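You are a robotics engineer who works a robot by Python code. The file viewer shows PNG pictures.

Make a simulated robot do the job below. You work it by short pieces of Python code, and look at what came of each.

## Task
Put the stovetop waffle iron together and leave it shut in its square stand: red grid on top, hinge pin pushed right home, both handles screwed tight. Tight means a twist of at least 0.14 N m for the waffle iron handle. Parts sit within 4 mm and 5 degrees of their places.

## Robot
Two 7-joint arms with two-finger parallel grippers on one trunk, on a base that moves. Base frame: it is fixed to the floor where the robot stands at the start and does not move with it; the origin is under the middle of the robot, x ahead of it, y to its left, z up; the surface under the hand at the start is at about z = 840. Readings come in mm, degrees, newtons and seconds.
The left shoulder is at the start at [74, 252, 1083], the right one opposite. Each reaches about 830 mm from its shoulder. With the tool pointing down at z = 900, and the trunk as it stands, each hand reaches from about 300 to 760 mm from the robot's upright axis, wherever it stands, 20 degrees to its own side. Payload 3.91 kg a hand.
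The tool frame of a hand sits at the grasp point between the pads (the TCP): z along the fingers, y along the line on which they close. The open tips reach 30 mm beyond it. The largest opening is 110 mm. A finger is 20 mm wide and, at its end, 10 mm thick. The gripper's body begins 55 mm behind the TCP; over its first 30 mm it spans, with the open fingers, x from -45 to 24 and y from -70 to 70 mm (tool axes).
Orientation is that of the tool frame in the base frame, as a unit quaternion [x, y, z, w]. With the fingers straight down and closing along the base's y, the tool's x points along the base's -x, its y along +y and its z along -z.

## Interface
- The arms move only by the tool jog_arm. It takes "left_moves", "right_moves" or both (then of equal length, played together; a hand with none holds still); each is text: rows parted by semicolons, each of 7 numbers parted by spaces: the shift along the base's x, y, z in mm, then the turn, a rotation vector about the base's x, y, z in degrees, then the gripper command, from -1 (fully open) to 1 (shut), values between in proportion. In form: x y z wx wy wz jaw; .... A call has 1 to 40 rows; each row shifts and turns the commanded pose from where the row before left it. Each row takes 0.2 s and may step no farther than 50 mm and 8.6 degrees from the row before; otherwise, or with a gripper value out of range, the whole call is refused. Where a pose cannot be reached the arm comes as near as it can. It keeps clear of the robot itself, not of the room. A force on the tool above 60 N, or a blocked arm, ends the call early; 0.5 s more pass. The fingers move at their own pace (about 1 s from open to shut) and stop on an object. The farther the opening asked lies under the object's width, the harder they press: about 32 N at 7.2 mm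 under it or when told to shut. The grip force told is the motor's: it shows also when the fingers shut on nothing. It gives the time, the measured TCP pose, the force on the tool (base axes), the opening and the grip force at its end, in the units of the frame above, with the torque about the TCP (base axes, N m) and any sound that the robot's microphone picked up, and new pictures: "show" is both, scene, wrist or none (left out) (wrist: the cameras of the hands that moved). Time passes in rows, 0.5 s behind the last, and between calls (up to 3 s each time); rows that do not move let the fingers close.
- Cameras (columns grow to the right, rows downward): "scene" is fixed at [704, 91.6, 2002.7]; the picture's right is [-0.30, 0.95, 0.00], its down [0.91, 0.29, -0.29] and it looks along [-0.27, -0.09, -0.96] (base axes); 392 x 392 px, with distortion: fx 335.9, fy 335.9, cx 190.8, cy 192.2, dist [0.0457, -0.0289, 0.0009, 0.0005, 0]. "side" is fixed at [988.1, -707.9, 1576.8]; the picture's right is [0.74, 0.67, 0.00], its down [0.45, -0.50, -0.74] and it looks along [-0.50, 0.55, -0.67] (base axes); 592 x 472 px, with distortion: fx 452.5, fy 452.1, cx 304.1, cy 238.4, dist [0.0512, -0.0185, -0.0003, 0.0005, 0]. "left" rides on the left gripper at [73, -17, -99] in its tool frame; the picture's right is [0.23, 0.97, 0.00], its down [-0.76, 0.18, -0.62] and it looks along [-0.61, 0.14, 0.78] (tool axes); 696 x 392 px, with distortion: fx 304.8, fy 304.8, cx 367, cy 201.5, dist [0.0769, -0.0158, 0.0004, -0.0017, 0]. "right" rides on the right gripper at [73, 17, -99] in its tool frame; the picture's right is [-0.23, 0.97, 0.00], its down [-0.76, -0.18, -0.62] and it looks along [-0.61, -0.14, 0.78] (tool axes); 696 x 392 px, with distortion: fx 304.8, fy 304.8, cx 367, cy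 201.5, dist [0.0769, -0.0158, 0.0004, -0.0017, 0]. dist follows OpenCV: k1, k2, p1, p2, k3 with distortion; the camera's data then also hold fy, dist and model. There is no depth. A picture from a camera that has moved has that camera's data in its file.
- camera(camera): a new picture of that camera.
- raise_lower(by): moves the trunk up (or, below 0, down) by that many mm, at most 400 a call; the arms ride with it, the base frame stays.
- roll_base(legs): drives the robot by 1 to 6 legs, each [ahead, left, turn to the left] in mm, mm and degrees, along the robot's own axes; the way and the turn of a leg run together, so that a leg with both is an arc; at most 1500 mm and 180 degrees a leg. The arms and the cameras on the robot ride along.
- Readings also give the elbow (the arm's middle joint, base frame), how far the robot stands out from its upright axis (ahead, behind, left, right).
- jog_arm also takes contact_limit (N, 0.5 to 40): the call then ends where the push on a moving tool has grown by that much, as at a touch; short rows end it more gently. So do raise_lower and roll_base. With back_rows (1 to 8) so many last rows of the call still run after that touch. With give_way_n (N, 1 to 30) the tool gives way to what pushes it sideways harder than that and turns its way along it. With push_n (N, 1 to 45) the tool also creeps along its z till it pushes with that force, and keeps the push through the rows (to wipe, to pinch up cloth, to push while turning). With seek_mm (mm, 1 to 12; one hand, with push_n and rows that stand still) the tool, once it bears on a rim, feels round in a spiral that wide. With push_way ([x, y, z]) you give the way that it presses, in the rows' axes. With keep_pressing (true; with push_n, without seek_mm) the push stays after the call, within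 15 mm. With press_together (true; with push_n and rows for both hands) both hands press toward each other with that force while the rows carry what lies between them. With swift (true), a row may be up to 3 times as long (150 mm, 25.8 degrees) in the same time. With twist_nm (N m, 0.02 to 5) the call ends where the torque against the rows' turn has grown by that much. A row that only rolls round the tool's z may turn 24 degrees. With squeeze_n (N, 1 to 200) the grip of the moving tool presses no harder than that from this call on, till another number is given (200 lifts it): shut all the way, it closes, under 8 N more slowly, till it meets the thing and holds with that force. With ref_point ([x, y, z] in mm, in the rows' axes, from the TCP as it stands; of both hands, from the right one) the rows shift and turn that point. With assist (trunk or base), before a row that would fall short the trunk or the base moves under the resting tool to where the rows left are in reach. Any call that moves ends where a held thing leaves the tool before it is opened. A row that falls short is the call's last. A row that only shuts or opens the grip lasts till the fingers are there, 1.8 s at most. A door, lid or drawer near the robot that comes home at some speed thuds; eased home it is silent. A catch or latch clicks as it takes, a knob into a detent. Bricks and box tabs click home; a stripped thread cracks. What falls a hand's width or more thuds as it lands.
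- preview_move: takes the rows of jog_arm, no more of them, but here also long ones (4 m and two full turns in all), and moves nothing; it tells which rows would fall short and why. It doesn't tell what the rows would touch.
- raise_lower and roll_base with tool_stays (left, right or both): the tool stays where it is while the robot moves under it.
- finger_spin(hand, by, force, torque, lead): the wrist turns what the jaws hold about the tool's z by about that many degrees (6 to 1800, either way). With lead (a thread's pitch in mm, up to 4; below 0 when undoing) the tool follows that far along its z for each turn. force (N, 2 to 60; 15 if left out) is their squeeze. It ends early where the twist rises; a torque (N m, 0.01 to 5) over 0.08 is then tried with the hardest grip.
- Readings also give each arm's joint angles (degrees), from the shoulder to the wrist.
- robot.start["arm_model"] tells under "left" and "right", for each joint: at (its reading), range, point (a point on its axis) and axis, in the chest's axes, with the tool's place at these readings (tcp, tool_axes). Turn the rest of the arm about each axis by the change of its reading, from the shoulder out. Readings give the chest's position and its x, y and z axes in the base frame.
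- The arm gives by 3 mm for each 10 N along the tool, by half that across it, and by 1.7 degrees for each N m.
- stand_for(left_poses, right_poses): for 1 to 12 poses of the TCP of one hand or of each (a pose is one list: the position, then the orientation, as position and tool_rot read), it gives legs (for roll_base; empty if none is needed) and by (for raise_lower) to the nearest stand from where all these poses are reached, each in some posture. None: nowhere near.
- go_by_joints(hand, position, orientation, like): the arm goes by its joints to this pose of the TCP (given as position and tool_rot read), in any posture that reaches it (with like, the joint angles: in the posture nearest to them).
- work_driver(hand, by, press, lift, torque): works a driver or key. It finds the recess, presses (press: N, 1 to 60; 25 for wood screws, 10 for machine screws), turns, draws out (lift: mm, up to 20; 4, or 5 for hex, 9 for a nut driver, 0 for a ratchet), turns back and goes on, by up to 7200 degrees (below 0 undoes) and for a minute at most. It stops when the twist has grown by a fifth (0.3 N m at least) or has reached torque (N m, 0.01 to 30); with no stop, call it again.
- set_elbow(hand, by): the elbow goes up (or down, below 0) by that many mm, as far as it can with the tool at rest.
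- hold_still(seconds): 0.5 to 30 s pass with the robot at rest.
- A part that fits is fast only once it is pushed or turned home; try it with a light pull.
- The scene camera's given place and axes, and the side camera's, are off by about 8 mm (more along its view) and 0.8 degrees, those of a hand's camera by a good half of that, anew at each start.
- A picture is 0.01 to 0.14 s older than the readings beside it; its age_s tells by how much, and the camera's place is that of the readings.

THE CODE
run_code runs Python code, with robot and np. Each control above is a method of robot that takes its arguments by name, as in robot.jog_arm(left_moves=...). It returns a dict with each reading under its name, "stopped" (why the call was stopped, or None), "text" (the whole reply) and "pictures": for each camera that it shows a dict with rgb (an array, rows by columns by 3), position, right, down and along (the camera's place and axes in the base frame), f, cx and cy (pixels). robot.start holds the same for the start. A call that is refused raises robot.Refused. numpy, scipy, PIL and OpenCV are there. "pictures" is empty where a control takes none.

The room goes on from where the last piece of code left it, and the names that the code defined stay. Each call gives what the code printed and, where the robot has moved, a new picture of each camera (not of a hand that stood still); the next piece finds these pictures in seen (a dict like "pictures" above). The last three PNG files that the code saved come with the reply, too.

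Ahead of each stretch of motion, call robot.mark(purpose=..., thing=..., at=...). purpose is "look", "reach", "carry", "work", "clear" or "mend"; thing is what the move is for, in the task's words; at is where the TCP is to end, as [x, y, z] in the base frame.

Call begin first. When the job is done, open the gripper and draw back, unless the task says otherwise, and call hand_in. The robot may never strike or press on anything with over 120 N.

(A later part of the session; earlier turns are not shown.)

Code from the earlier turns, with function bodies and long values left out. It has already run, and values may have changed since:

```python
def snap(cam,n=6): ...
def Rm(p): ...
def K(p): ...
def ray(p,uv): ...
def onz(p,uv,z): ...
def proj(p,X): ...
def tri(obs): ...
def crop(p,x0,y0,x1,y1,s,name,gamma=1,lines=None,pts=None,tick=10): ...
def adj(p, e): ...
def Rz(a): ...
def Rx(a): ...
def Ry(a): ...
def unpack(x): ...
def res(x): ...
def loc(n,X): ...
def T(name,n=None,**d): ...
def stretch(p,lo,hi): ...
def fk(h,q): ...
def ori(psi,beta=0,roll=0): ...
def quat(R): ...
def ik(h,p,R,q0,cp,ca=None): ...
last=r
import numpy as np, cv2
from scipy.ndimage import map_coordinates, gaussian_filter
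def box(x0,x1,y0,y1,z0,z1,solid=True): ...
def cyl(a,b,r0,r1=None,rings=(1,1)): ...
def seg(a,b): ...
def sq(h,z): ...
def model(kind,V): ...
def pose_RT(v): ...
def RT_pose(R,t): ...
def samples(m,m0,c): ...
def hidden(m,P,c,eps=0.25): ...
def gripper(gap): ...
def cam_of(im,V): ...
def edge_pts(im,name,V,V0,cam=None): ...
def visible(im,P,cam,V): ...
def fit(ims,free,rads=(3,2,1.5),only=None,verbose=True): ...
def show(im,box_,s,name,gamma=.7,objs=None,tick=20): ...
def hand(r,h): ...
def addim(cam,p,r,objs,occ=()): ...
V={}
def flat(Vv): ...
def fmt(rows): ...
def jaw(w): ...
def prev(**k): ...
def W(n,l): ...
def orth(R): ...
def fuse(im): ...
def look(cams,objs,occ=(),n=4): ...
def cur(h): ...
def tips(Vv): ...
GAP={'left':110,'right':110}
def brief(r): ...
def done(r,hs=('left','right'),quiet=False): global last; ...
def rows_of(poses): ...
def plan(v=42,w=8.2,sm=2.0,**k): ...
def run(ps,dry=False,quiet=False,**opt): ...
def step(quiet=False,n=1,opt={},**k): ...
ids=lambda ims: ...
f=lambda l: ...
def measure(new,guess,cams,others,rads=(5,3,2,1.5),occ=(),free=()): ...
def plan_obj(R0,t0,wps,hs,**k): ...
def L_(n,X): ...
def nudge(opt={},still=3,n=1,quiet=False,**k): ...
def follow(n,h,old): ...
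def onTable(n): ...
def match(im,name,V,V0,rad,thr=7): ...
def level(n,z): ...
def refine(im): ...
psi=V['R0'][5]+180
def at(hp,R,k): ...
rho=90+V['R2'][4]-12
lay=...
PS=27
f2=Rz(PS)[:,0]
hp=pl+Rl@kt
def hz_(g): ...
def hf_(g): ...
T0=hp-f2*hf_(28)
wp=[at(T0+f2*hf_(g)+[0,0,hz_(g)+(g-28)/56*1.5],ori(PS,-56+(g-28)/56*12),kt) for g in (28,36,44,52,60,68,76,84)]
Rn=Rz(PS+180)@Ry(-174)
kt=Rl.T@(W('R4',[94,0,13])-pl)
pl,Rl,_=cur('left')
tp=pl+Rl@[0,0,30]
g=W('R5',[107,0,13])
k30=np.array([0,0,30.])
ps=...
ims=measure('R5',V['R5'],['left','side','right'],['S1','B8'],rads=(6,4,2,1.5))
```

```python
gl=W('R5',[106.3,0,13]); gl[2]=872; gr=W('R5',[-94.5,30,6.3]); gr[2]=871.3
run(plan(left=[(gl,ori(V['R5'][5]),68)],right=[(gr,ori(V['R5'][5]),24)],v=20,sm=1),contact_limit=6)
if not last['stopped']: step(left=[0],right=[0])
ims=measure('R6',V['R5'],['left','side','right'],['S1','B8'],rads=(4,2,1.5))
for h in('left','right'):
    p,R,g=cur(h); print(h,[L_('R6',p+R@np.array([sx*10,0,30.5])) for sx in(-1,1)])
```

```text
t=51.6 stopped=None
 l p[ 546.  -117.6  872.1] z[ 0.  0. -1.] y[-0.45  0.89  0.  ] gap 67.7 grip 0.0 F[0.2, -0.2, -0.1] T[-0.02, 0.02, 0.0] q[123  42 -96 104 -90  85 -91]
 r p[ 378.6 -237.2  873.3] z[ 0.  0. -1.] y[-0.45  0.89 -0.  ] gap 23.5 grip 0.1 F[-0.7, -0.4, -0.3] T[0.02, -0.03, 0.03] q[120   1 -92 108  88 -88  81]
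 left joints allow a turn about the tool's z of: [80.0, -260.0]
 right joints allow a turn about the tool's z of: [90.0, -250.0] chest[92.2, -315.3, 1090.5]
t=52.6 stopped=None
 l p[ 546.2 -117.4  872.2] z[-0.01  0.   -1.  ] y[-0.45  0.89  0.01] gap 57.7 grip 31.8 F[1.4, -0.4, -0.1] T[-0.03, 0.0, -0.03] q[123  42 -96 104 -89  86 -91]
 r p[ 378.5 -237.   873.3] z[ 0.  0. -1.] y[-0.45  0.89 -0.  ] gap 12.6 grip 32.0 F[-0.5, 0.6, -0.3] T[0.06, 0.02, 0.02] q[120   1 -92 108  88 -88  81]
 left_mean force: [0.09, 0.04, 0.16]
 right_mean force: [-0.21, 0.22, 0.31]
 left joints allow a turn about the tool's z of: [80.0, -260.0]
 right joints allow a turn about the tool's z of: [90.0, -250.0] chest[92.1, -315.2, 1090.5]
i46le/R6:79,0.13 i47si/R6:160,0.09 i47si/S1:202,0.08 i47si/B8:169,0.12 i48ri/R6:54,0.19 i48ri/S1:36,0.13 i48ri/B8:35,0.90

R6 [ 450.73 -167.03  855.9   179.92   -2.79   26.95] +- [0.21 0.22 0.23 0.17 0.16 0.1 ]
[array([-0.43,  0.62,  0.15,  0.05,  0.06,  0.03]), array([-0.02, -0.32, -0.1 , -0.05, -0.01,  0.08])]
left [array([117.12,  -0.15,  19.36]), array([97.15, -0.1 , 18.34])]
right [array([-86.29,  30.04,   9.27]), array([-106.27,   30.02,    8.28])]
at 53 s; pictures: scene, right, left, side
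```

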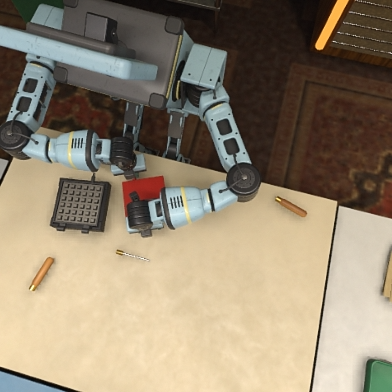

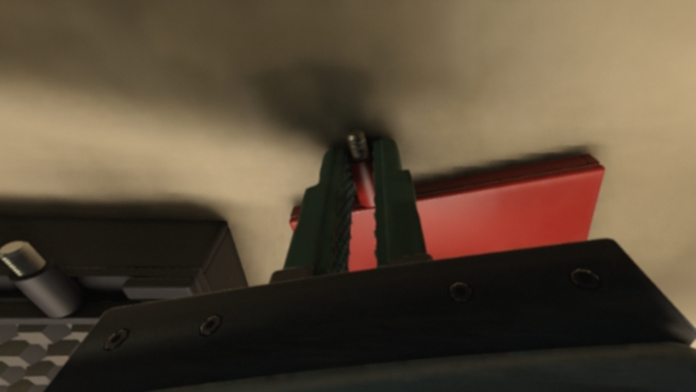

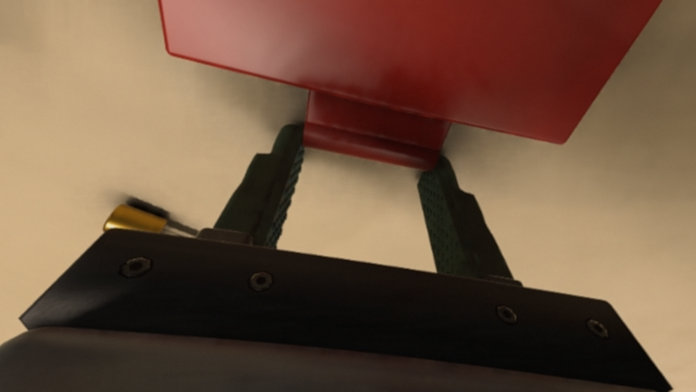

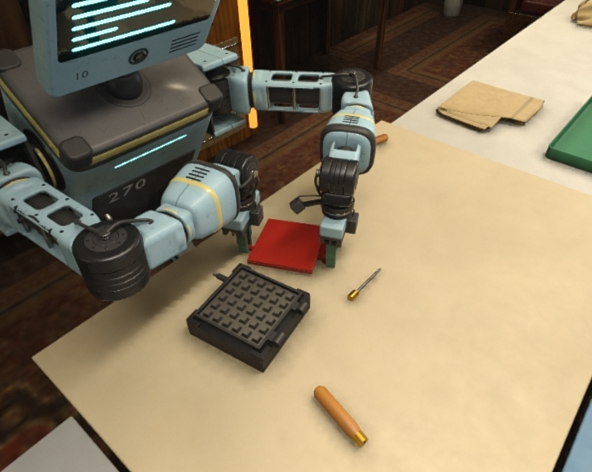

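```python
robot.mark(purpose="carry",thing="red grid",at=list(W('B8',[114,0,37]).round()))
R,t=pose_RT(V['R6']); RB,tB=pose_RT(V['B8']); RF=RB@Rx(180)
ps=plan_obj(R,t,[(t+[0,0,25],Rz(27)@Rx(180)),(t+[2,-3,80],Rz(26)@Rx(180)),(W('B8',[8,0,26+34]),RF),(W('B8',[8,0,26+20]),RF)],['left','right'],v=28,sm=2.5)
run(ps,dry=True)
old={c:snap(c,2)['rgb'] for c in('left','right')}
run({h:p[:3] for h,p in ps.items()})
for c,b in (('left',(300,90,440,175)),('right',(345,125,380,210))):
    a=old[c][b[1]:b[3],b[0]:b[2],0].astype(np.float32); n=snap(c,2)['rgb'][b[1]:b[3],b[0]:b[2],0].astype(np.float32); print(c,cv2.phaseCorrelate(a,n))
if not last['stopped'] and last['right_finger_gap']>12 and last['left_finger_gap']>57:
    run({h:p[2:] for h,p in ps.items()})
    ims=measure('R7',RT_pose(RF,W('B8',[8,0,45])),['left','side','right'],['S1','B8'],rads=(5,3,2,1.5))
    print([L_('B8',W('R7',l)) for l in([94,29,13],[94,-29,13],[-75,75,13],[-75,-75,13])])
    show(ims[0],(150,0,550,250),3.5,'a.png',.5); show(ims[2],(230,70,630,320),3.5,'b.png',.5)
```

```text
14 rows: every row is in reach
t=53.7 stopped=None
 l p[ 548.9 -119.6  890.4] z[-0.02 -0.01 -1.  ] y[-0.46  0.89  0.  ] gap 57.7 grip 32.4 F[3.6, 1.2, -2.9] T[-0.07, -0.04, 0.19] q[124  42 -94 103 -87  88 -92]
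 r p[ 381.3 -238.3  897.8] z[-0.02 -0.01 -1.  ] y[-0.45  0.89  0.  ] gap 12.6 grip 32.0 F[-3.4, -0.6, -1.9] T[0.01, 0.0, 0.02] q[121   1 -89 107  92 -91  80]
 left joints allow a turn about the tool's z of: [80.0, -260.0]
 right joints allow a turn about the tool's z of: [90.0, -250.0] chest[92.4, -315.1, 1090.5]
left ((-0.07724511452474303, 0.07910026914914425), 0.6804655609307466)
right ((0.23674230151019415, -0.2526065229073211), 0.5474984619352553)
t=56.6 stopped=None
 l p[ 654.8 -343.3  936.4] z[-0.04 -0.01 -1.  ] y[-0.21  0.98  0.  ] gap 57.7 grip 31.9 F[3.2, 0.4, -2.8] T[-0.06, -0.02, 0.07] q[ 126   -8  -91   40  -84   94 -120]
 r p[ 462.2 -415.3  944.2] z[-0.05 -0.01 -1.  ] y[-0.21  0.98  0.01] gap 12.6 grip 31.9 F[-1.7, 0.4, -3.2] T[0.0, 0.12, 0.13] q[124  32 -84 115  98 -97  72]
 left joints allow a turn about the tool's z of: [50.0, -290.0]
 right joints allow a turn about the tool's z of: [100.0, -240.0] chest[92.3, -315.3, 1091.2]
i49le/R7:77,0.15 i49le/B8:26,0.09 i50si/R7:116,0.11 i50si/S1:88,0.06 i50si/B8:26,0.17 i51ri/R7:46,0.23 i51ri/S1:71,0.13 i51ri/B8:37,0.14

R7 [ 547.6  -366.4   923.08 -179.88   -0.99   12.15] +- [0.13 0.14 0.2  0.17 0.13 0.07]
[array([-0.1 , -0.32,  0.23, -0.07,  0.02, -0.02]), array([ 0.19, -0.08, -0.14, -0.01,  0.  , -0.04])]
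[array([102.11, -28.51,  32.24]), array([101.65,  29.49,  32.35]), array([-66.5 , -75.83,  29.23]), array([-67.67,  74.17,  29.53])]
at 57 s; pictures: scene, right, left, side, a.png, b.png
```

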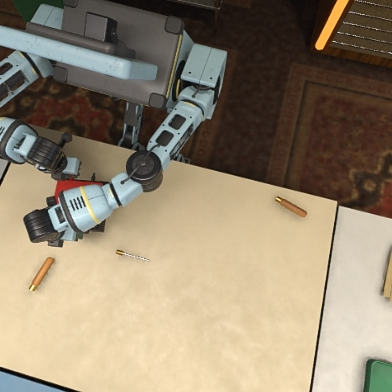

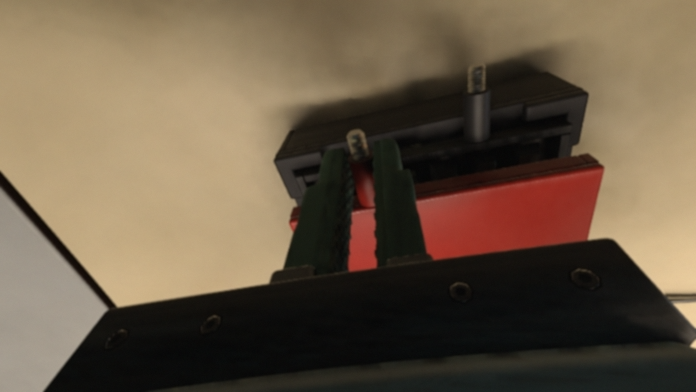

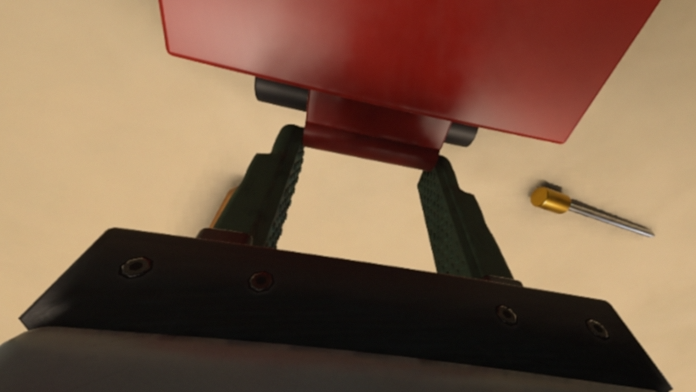

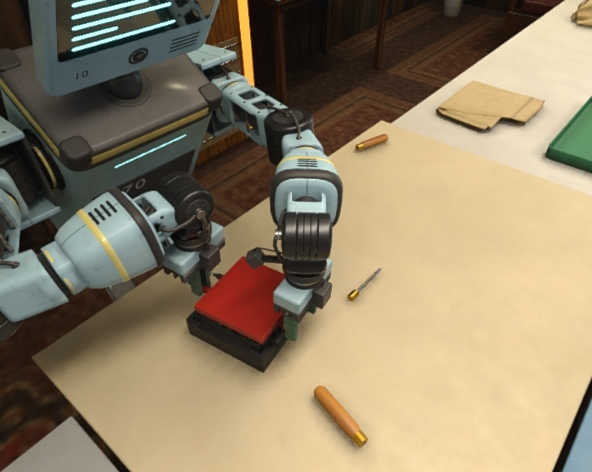

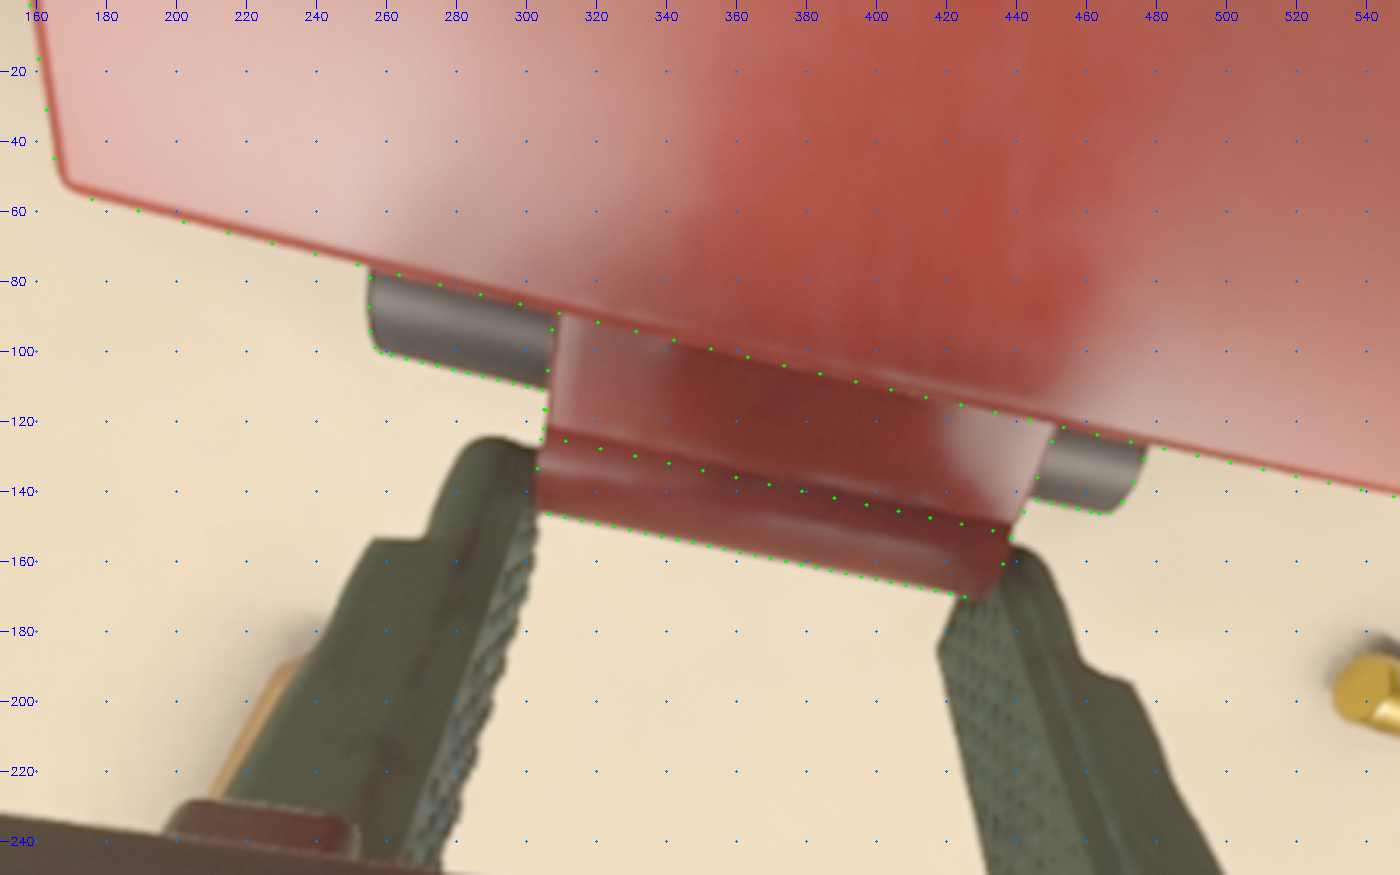

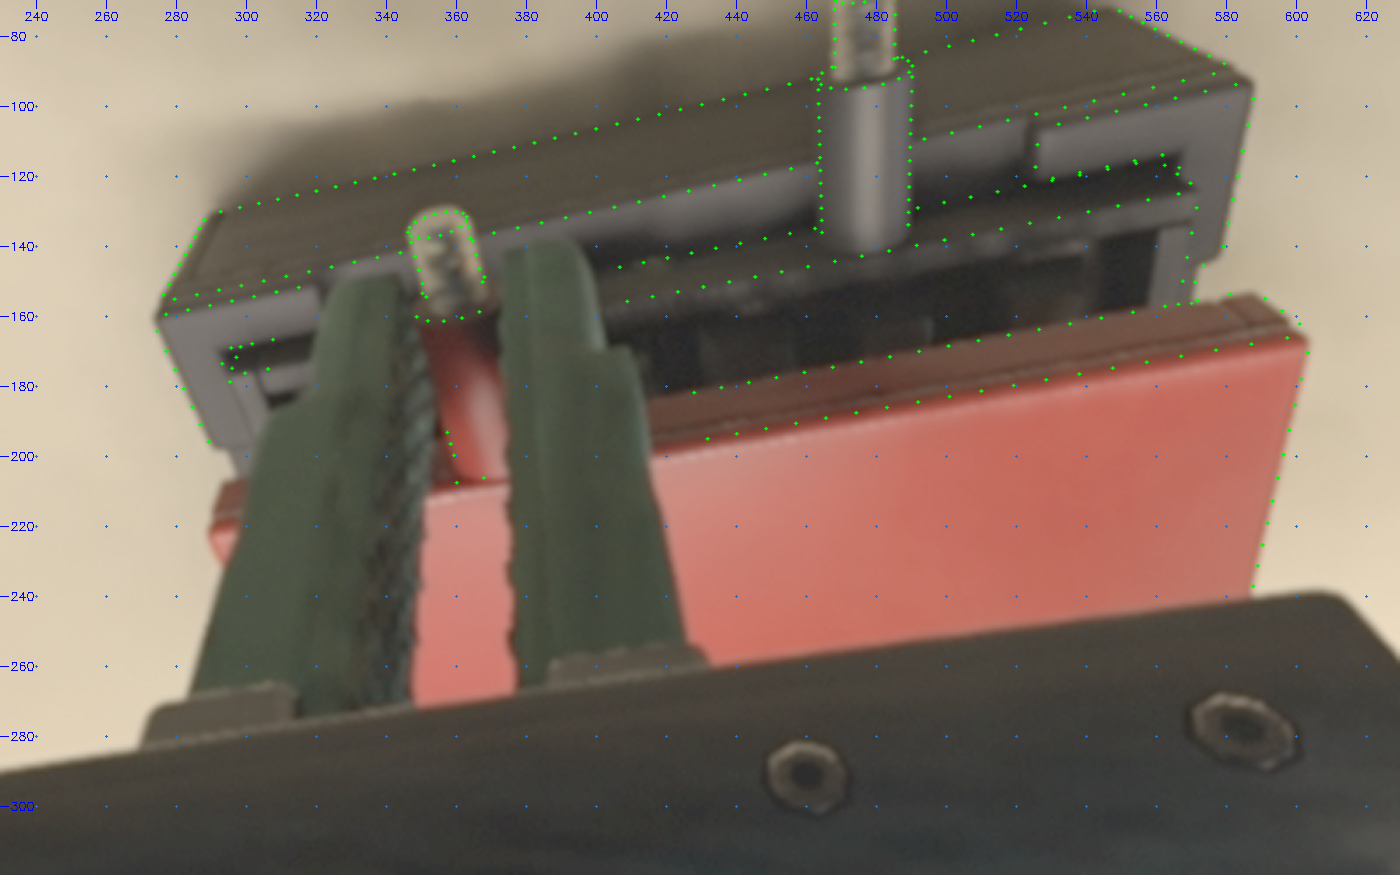

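```python
nudge(left=RB@[-0.3,-0.2,-20.3],right=RB@[0.2,0.8,-17.2],n=5,still=2,opt=dict(contact_limit=7))
dz=last['left_position'][2]-936.4; dz2=last['right_position'][2]-944.2
ims=measure('R8',V['R7']+[0,0,(dz+dz2)/2,0,-np.degrees((dz-dz2)/200),0],['left','side','right'],['S1','B8'],rads=(4,2,1.5))
def rel(n,b='B8'): print([L_(b,W(n,l)) for l in([94,29,13],[94,-29,13],[-75,75,13],[-75,-75,13])])
rel('R8')
show(ims[0],(150,0,550,250),3.5,'a.png',.5); show(ims[2],(230,70,630,320),3.5,'b.png',.5)
```

```text
t=58.1 stopped=None
 l p[ 655.3 -343.3  916.5] z[-0.05 -0.01 -1.  ] y[-0.2   0.98  0.  ] gap 57.7 grip 32.0 F[3.2, 2.4, 0.3] T[-0.1, 0.0, -0.2] q[ 124   -8  -92   40  -84   93 -121]
 r p[ 462.2 -413.2  927.8] z[-0.05 -0.01 -1.  ] y[-0.2   0.98  0.01] gap 12.6 grip 32.1 F[-2.3, -0.7, -2.9] T[0.06, 0.12, 0.02] q[122  31 -85 115  96 -96  72]
 left_mean force: [3.48, 2.31, -0.64]
 right_mean force: [-3.3, -2.34, -3.0]
 left joints allow a turn about the tool's z of: [50.0, -290.0]
 right joints allow a turn about the tool's z of: [100.0, -240.0] chest[92.1, -315.3, 1091.2]
i52le/R8:72,0.13 i52le/B8:30,0.13 i53si/R8:59,0.09 i53si/S1:102,0.06 i53si/B8:31,0.15 i54ri/R8:32,0.32 i54ri/S1:66,0.16 i54ri/B8:51,0.16

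R8 [ 548.54 -365.64  905.39 -180.12    0.04   11.61] +- [0.14 0.16 0.2  0.22 0.13 0.06]
[array([-0.36,  0.06, -0.07, -0.03,  0.06, -0.05]), array([-0.2 , -0.14,  0.22, -0.  ,  0.07,  0.  ])]
[array([102.7 , -28.89,  12.98]), array([102.79,  29.11,  12.85]), array([-66.37, -74.63,  13.19]), array([-66.14,  75.37,  12.87])]
at 58 s; pictures: scene, right, left, side, a.png, b.png
```

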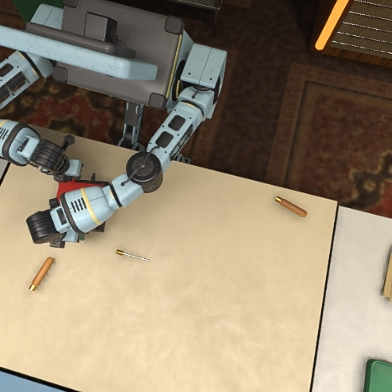

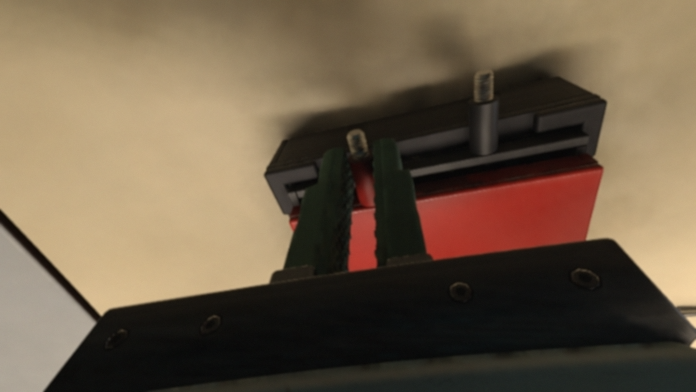

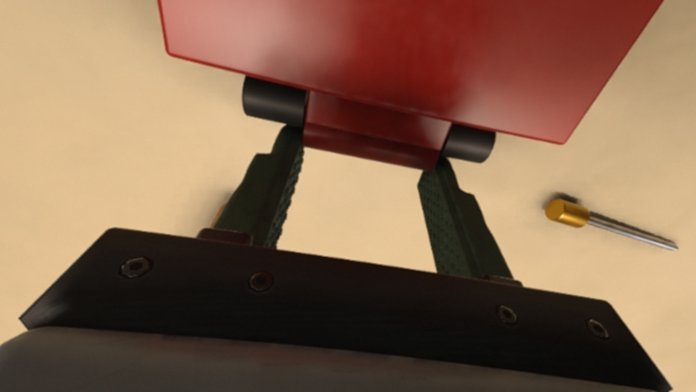

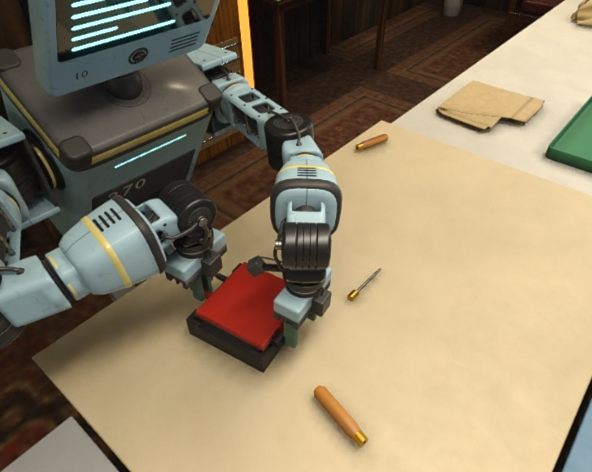

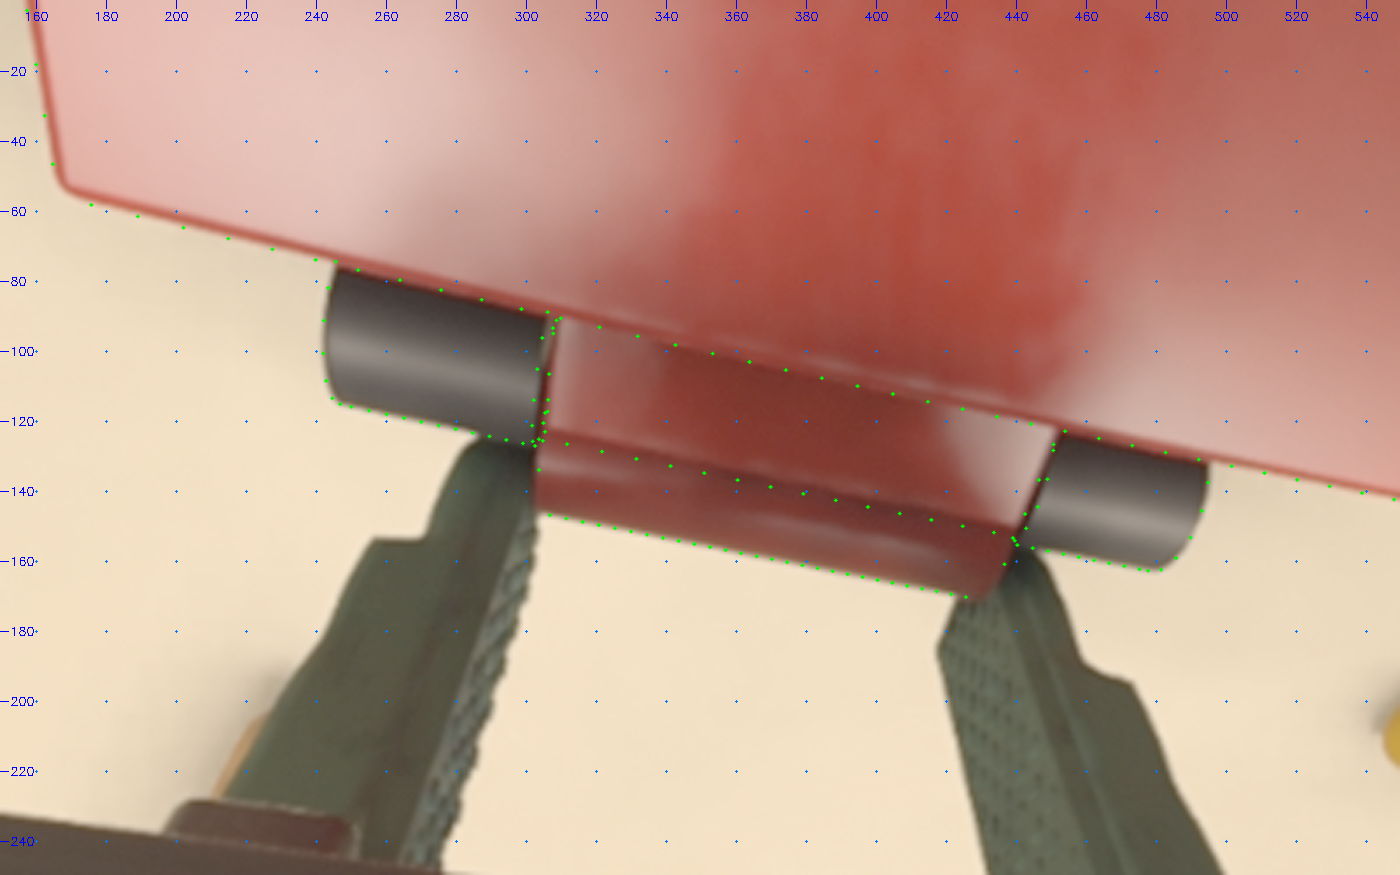

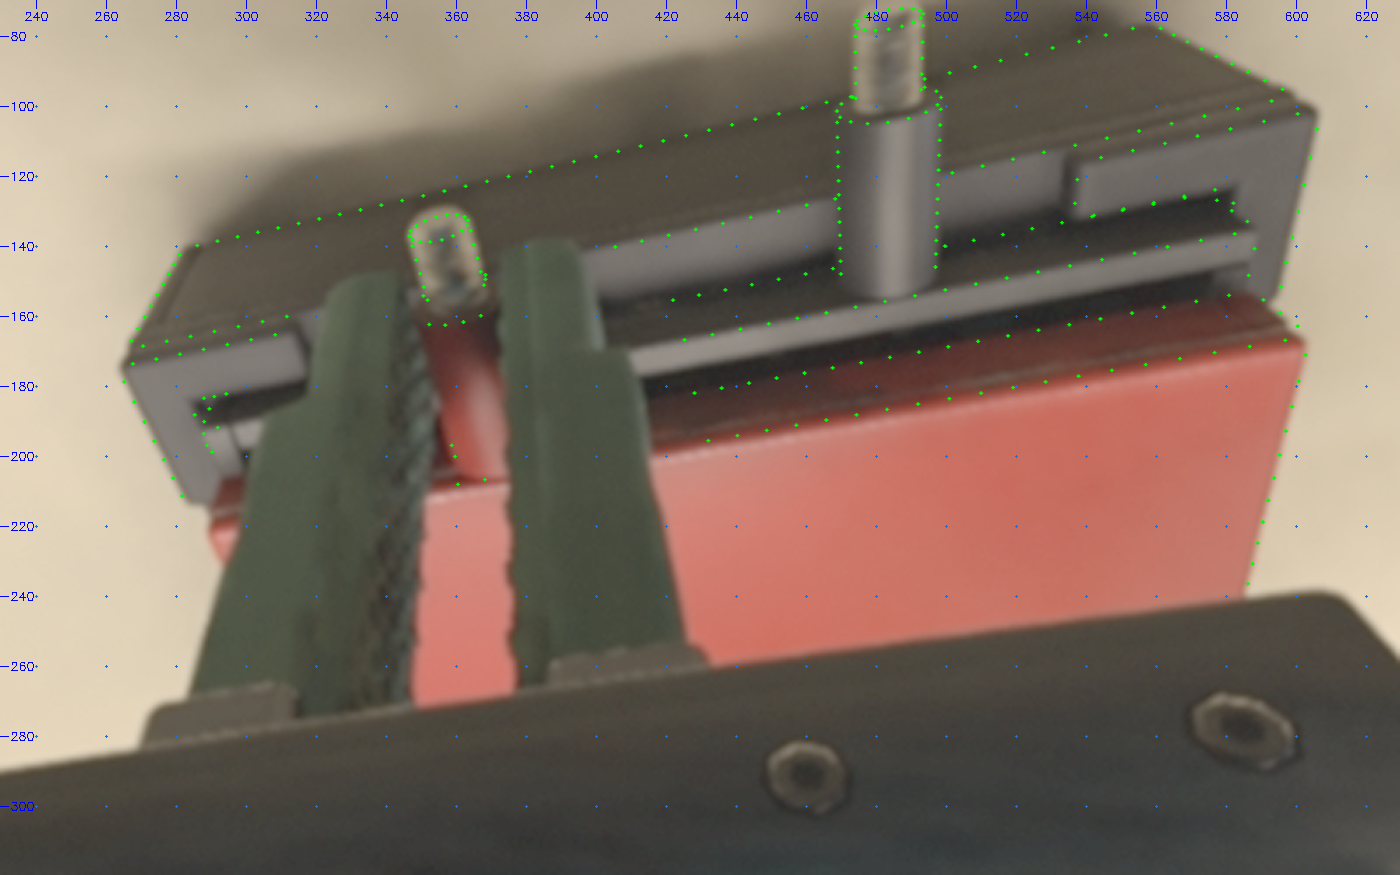

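```python
robot.mark(purpose="carry",thing="red grid",at=list((cur('right')[0]+RB@[-8.7,0,0]).round()))
step(left=[72],quiet=True)
nudge(left=RB@[0,4,26],right=RB@[-8.7,-0.4,-0.6],n=3,still=1)
V['B9']=V['B8'].copy()
EXTRA=[level('B9',40)]
ims=measure('R9',V['R8']+np.r_[RB@[-7,0,0],0,0,0],['left','side','right'],['S1','B9'],rads=(5,3,2,1.5),free=['B9']); EXTRA=[]
rel('R9','B9')
show(ims[0],(200,20,520,200),4.5,'a.png',.5); show(ims[2],(230,70,630,320),3.5,'b.png',.5)
```

```text
t=59.8 stopped=None
 l p[ 652.7 -340.5  940.2] z[-0.05 -0.01 -1.  ] y[-0.2   0.98  0.  ] gap 71.8 grip 0.1 F[-0.2, 0.4, -0.1] T[0.0, 0.02, -0.01] q[ 126   -7  -90   41  -83   95 -120]
 r p[ 456.3 -415.5  927.9] z[-0.04 -0.   -1.  ] y[-0.2   0.98  0.01] gap 12.6 grip 31.8 F[2.7, 1.1, -1.2] T[0.08, -0.18, 0.04] q[122  32 -84 117  96 -95  74]
 left joints allow a turn about the tool's z of: [50.0, -290.0]
 right joints allow a turn about the tool's z of: [100.0, -240.0] chest[92.2, -315.2, 1091.2]
i55le/R9:77,0.09 i55le/S1:21,0.08 i55le/B9:41,0.11 i56si/R9:75,0.42 i56si/S1:82,0.05 i56si/B9:37,0.15 i57ri/R9:37,0.24 i57ri/S1:60,0.10 i57ri/B9:28,0.27

R9 [ 540.44 -368.01  908.45 -181.55   -0.8    11.03] +- [0.16 0.2  0.39 0.34 0.14 0.09]
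B9 [ 540.3  -367.63  879.23    0.      0.     11.88] +- [0.14 0.17 0.24 0.02 0.02 0.07]
[array([-0.11, -0.09, -0.15, -0.06,  0.03, -0.03]), array([-0.04, -0.36,  0.37, -0.05,  0.02, -0.03])]
[array([ 93.77, -31.14,  18.32]), array([94.66, 26.83, 16.75]), array([-75.89, -74.6 ,  17.22]), array([-73.61,  75.32,  13.15])]
at 60 s; pictures: scene, right, left, side, a.png, b.png
```

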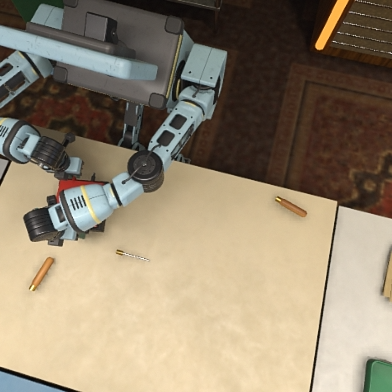

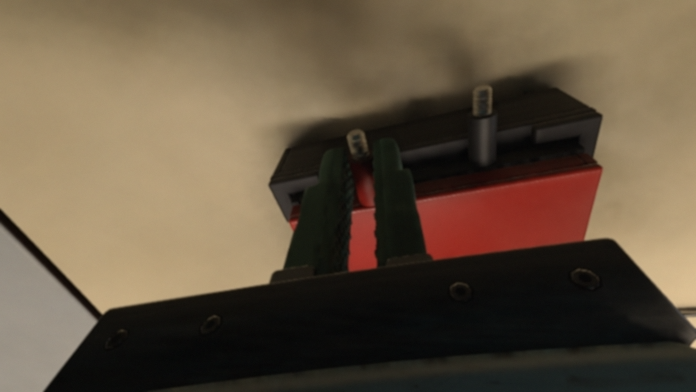

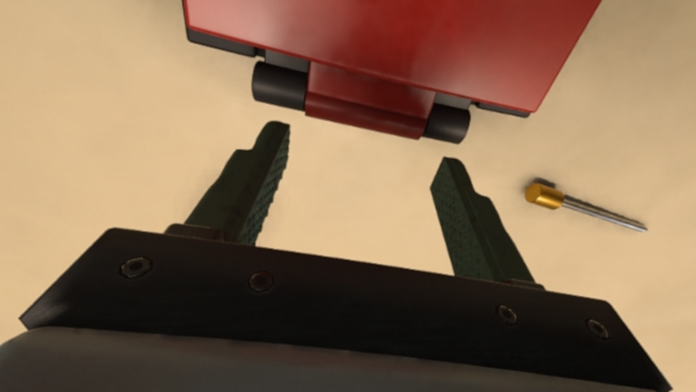

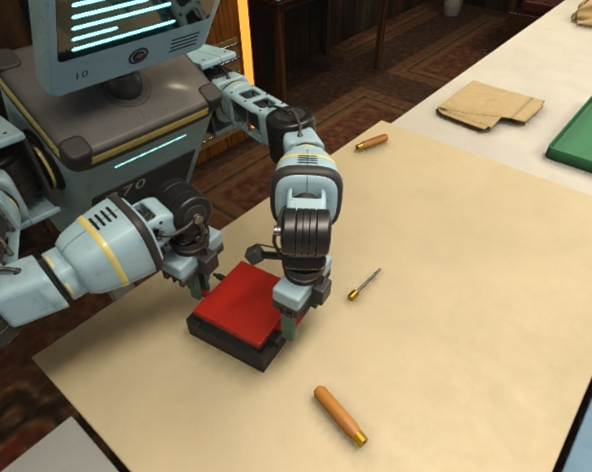

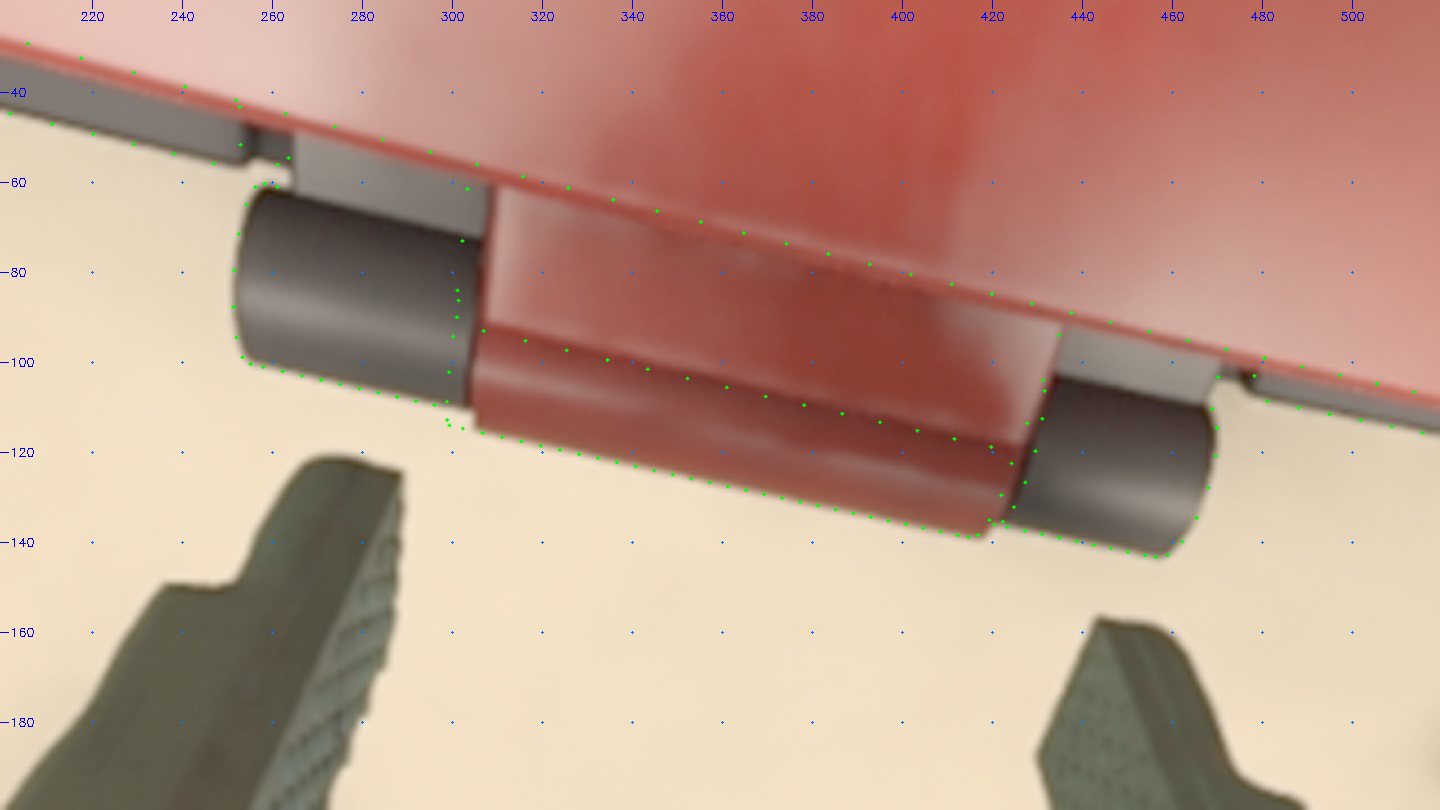

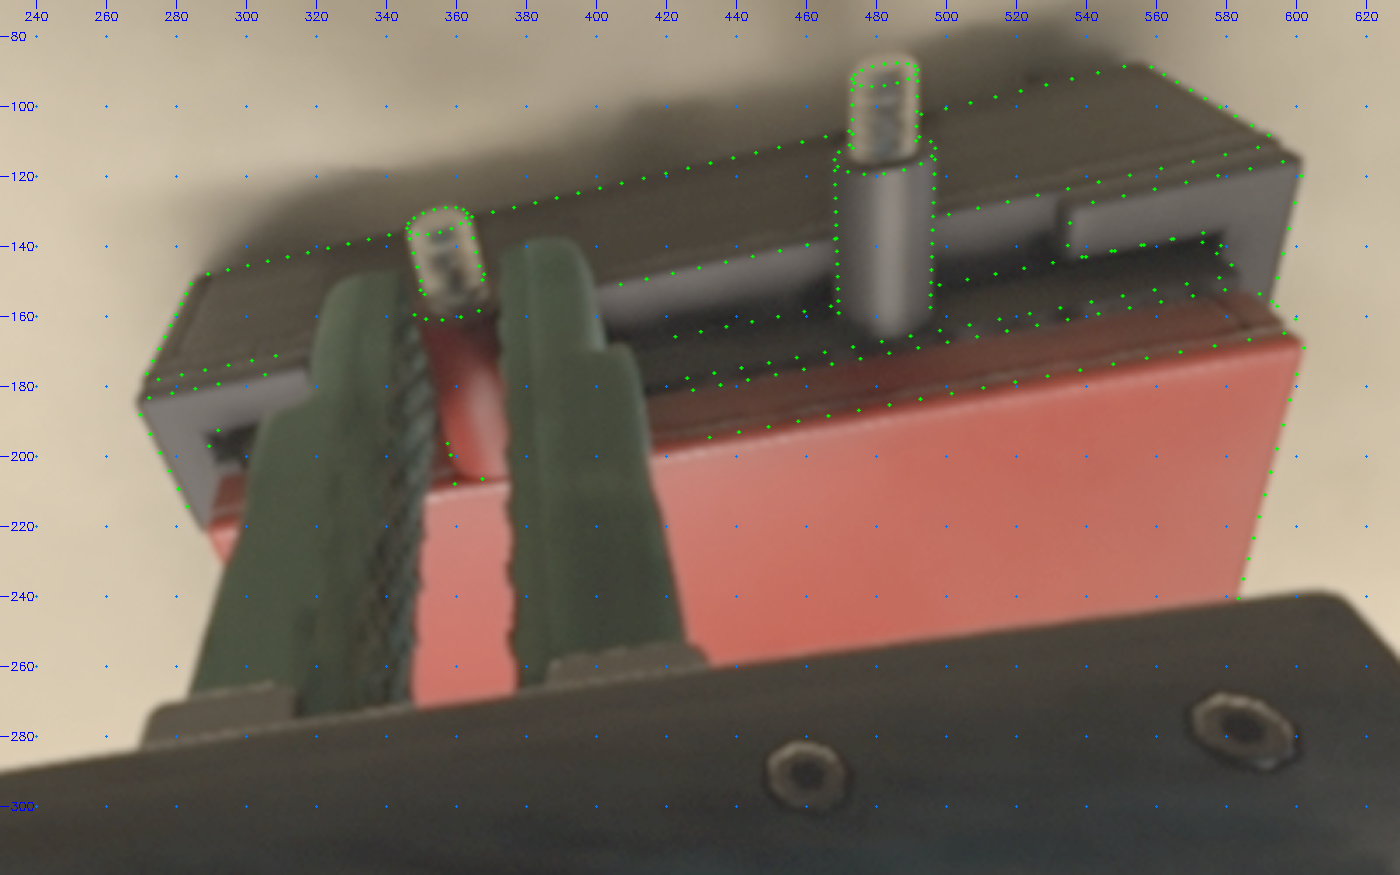

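```python
def hinge_step(im,b='B9'):
    cam=cam_of(im,V); f=gaussian_filter(im['p']['rgb'][...,1].astype(float),.5); out=[]
    c=L_(b,cam['position']); xs=np.arange(98,112,.05)
    for y in(-47,-41,-35,-24,-12,0,12,24,36,41,46):
        q=proj(cam,np.array([W(b,[x,y,13]) for x in xs])); I=map_coordinates(f,[q[:,1],q[:,0]],order=3); x=xs[np.argmax(np.gradient(I))]
        out.append(x-8.8*np.hypot(1,(x-c[0])/(c[2]-13)))
    out=np.array(out); print(out); return out[3:8].mean()-np.r_[out[:3],out[8:]].mean()
d=hinge_step(ims[0]); print(d)
nudge(right=RB@[-d,0.2,-0.2],n=1,still=2)
im,=look(['left'],['S1','B9'],occ=['R9']); d=hinge_step(im); print(d)
crop(im['p'],200,20,520,200,4.5,'a.png',.6,tick=20)
```

```text
[93.81 93.86 93.81 95.77 95.87 95.92 96.02 96.02 93.86 93.91 93.86]
2.063241216367828
t=60.5 stopped=None
 l p[ 652.7 -340.6  940. ] z[-0.05 -0.01 -1.  ] y[-0.2   0.98  0.  ] gap 71.8 grip 0.0 F[0.1, -0.4, 0.2] T[-0.01, 0.05, 0.0] q[ 126   -7  -90   41  -84   95 -120]
 r p[ 452.8 -415.9  927.8] z[-0.04 -0.   -1.  ] y[-0.2   0.98  0.01] gap 12.6 grip 32.0 F[1.2, -0.2, -2.5] T[0.03, -0.04, -0.1] q[122  32 -84 117  96 -95  74]
 left_mean force: [-0.14, 0.3, 0.0]
 right_mean force: [0.67, -0.04, -2.34]
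 right joints allow a turn about the tool's z of: [100.0, -240.0] chest[92.2, -315.2, 1091.2]
[93.91 93.91 93.86 93.03 93.08 93.23 93.32 93.42 93.81 93.91 93.86]
-0.6624581642565062
at 61 s; pictures: scene, side, a.png
```

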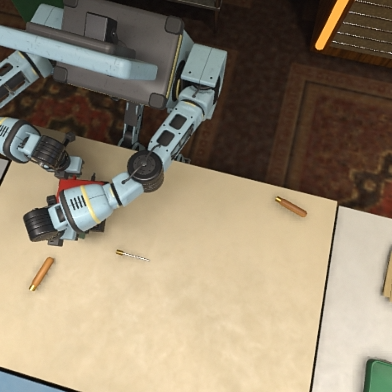

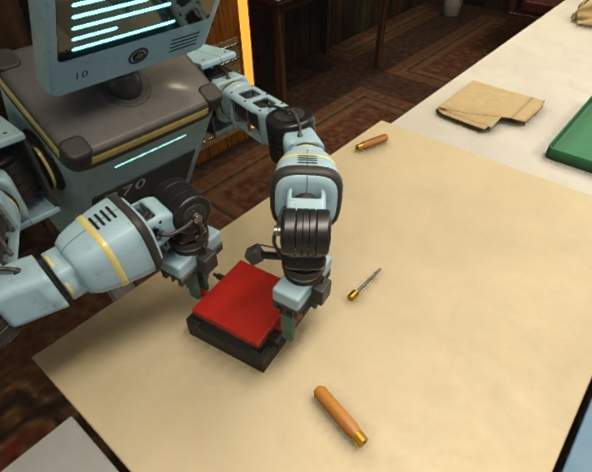

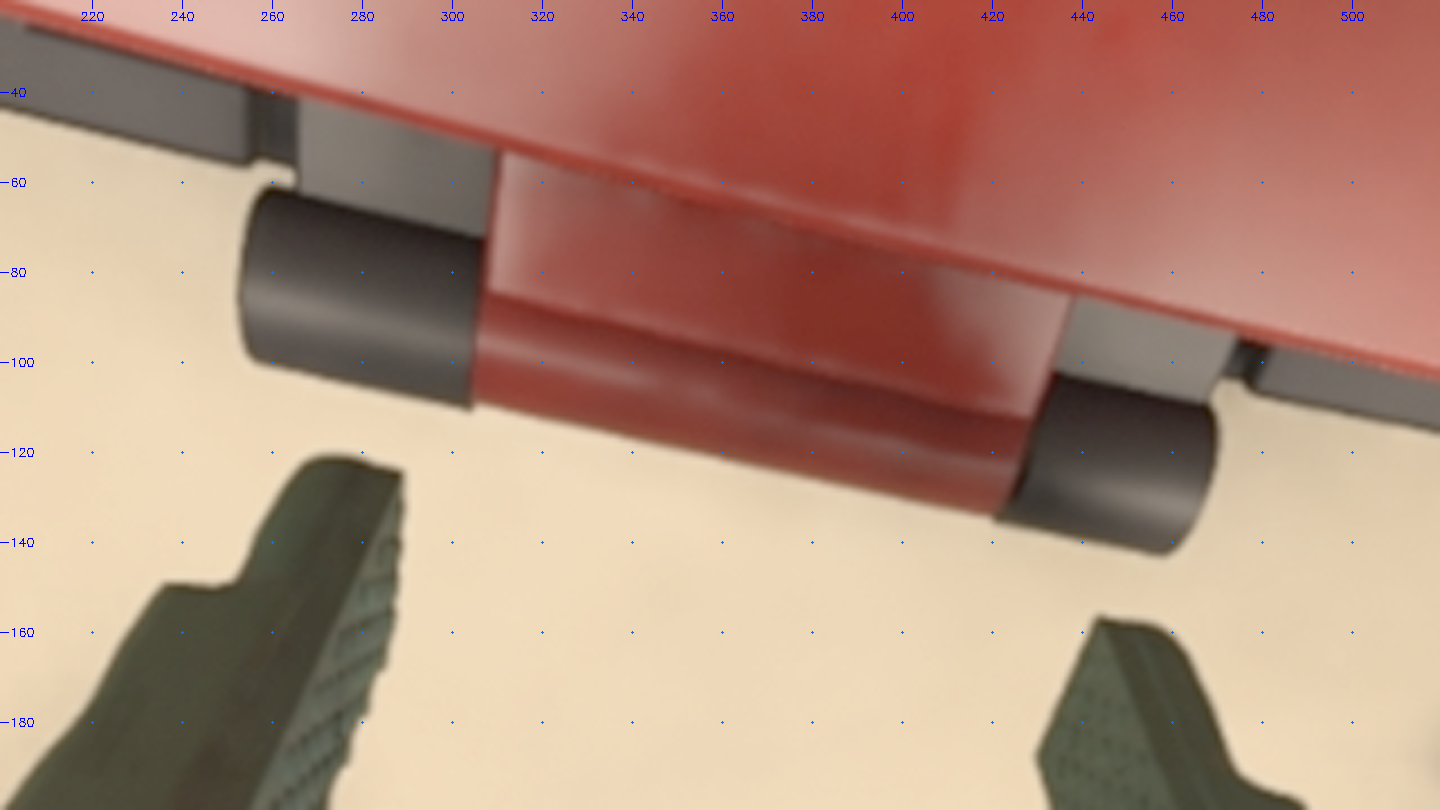

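```python
nudge(right=RB@[1.0,-0.6,-0.9],n=1,still=2)
im,=look(['left'],['S1','B9'],occ=['R9']); print(hinge_step(im))
robot.mark(purpose="clear",thing="red grid",at=[453,-416,960])
step(right=[26],quiet=True)
im,=look(['left'],['S1','B9'],occ=['R9'],n=8); print(hinge_step(im))
crop(im['p'],200,20,520,200,4.5,'a.png',.6,tick=20)
show(im,(510,160,670,250),9,'b.png',.8,objs=['P0'],tick=10)
```

```text
t=61.2 stopped=None
 l p[ 652.3 -340.7  940.1] z[-0.05 -0.01 -1.  ] y[-0.2   0.98  0.  ] gap 71.8 grip 0.1 F[-0.2, -0.5, 0.5] T[0.03, 0.0, 0.02] q[ 126   -7  -90   41  -84   95 -120]
 r p[ 452.9 -417.   928.4] z[-0.04 -0.   -1.  ] y[-0.2   0.98  0.  ] gap 12.6 grip 31.9 F[-1.0, -0.2, -2.1] T[0.1, 0.03, 0.05] q[122  32 -84 117  96 -95  74]
 left_mean force: [-0.1, -0.01, 0.33]
 right_mean force: [-1.47, -0.59, -0.7]
 right joints allow a turn about the tool's z of: [100.0, -240.0] chest[91.9, -315.2, 1091.2]
[94.   93.9  93.85 93.61 93.61 93.71 93.71 93.71 93.81 93.9  93.85]
-0.21860286852880506
[93.91 93.91 93.86 93.76 93.81 93.81 93.81 93.81 93.81 93.91 93.81]
-0.06688938952062529
at 62 s; pictures: scene, right, side, a.png, b.png
```

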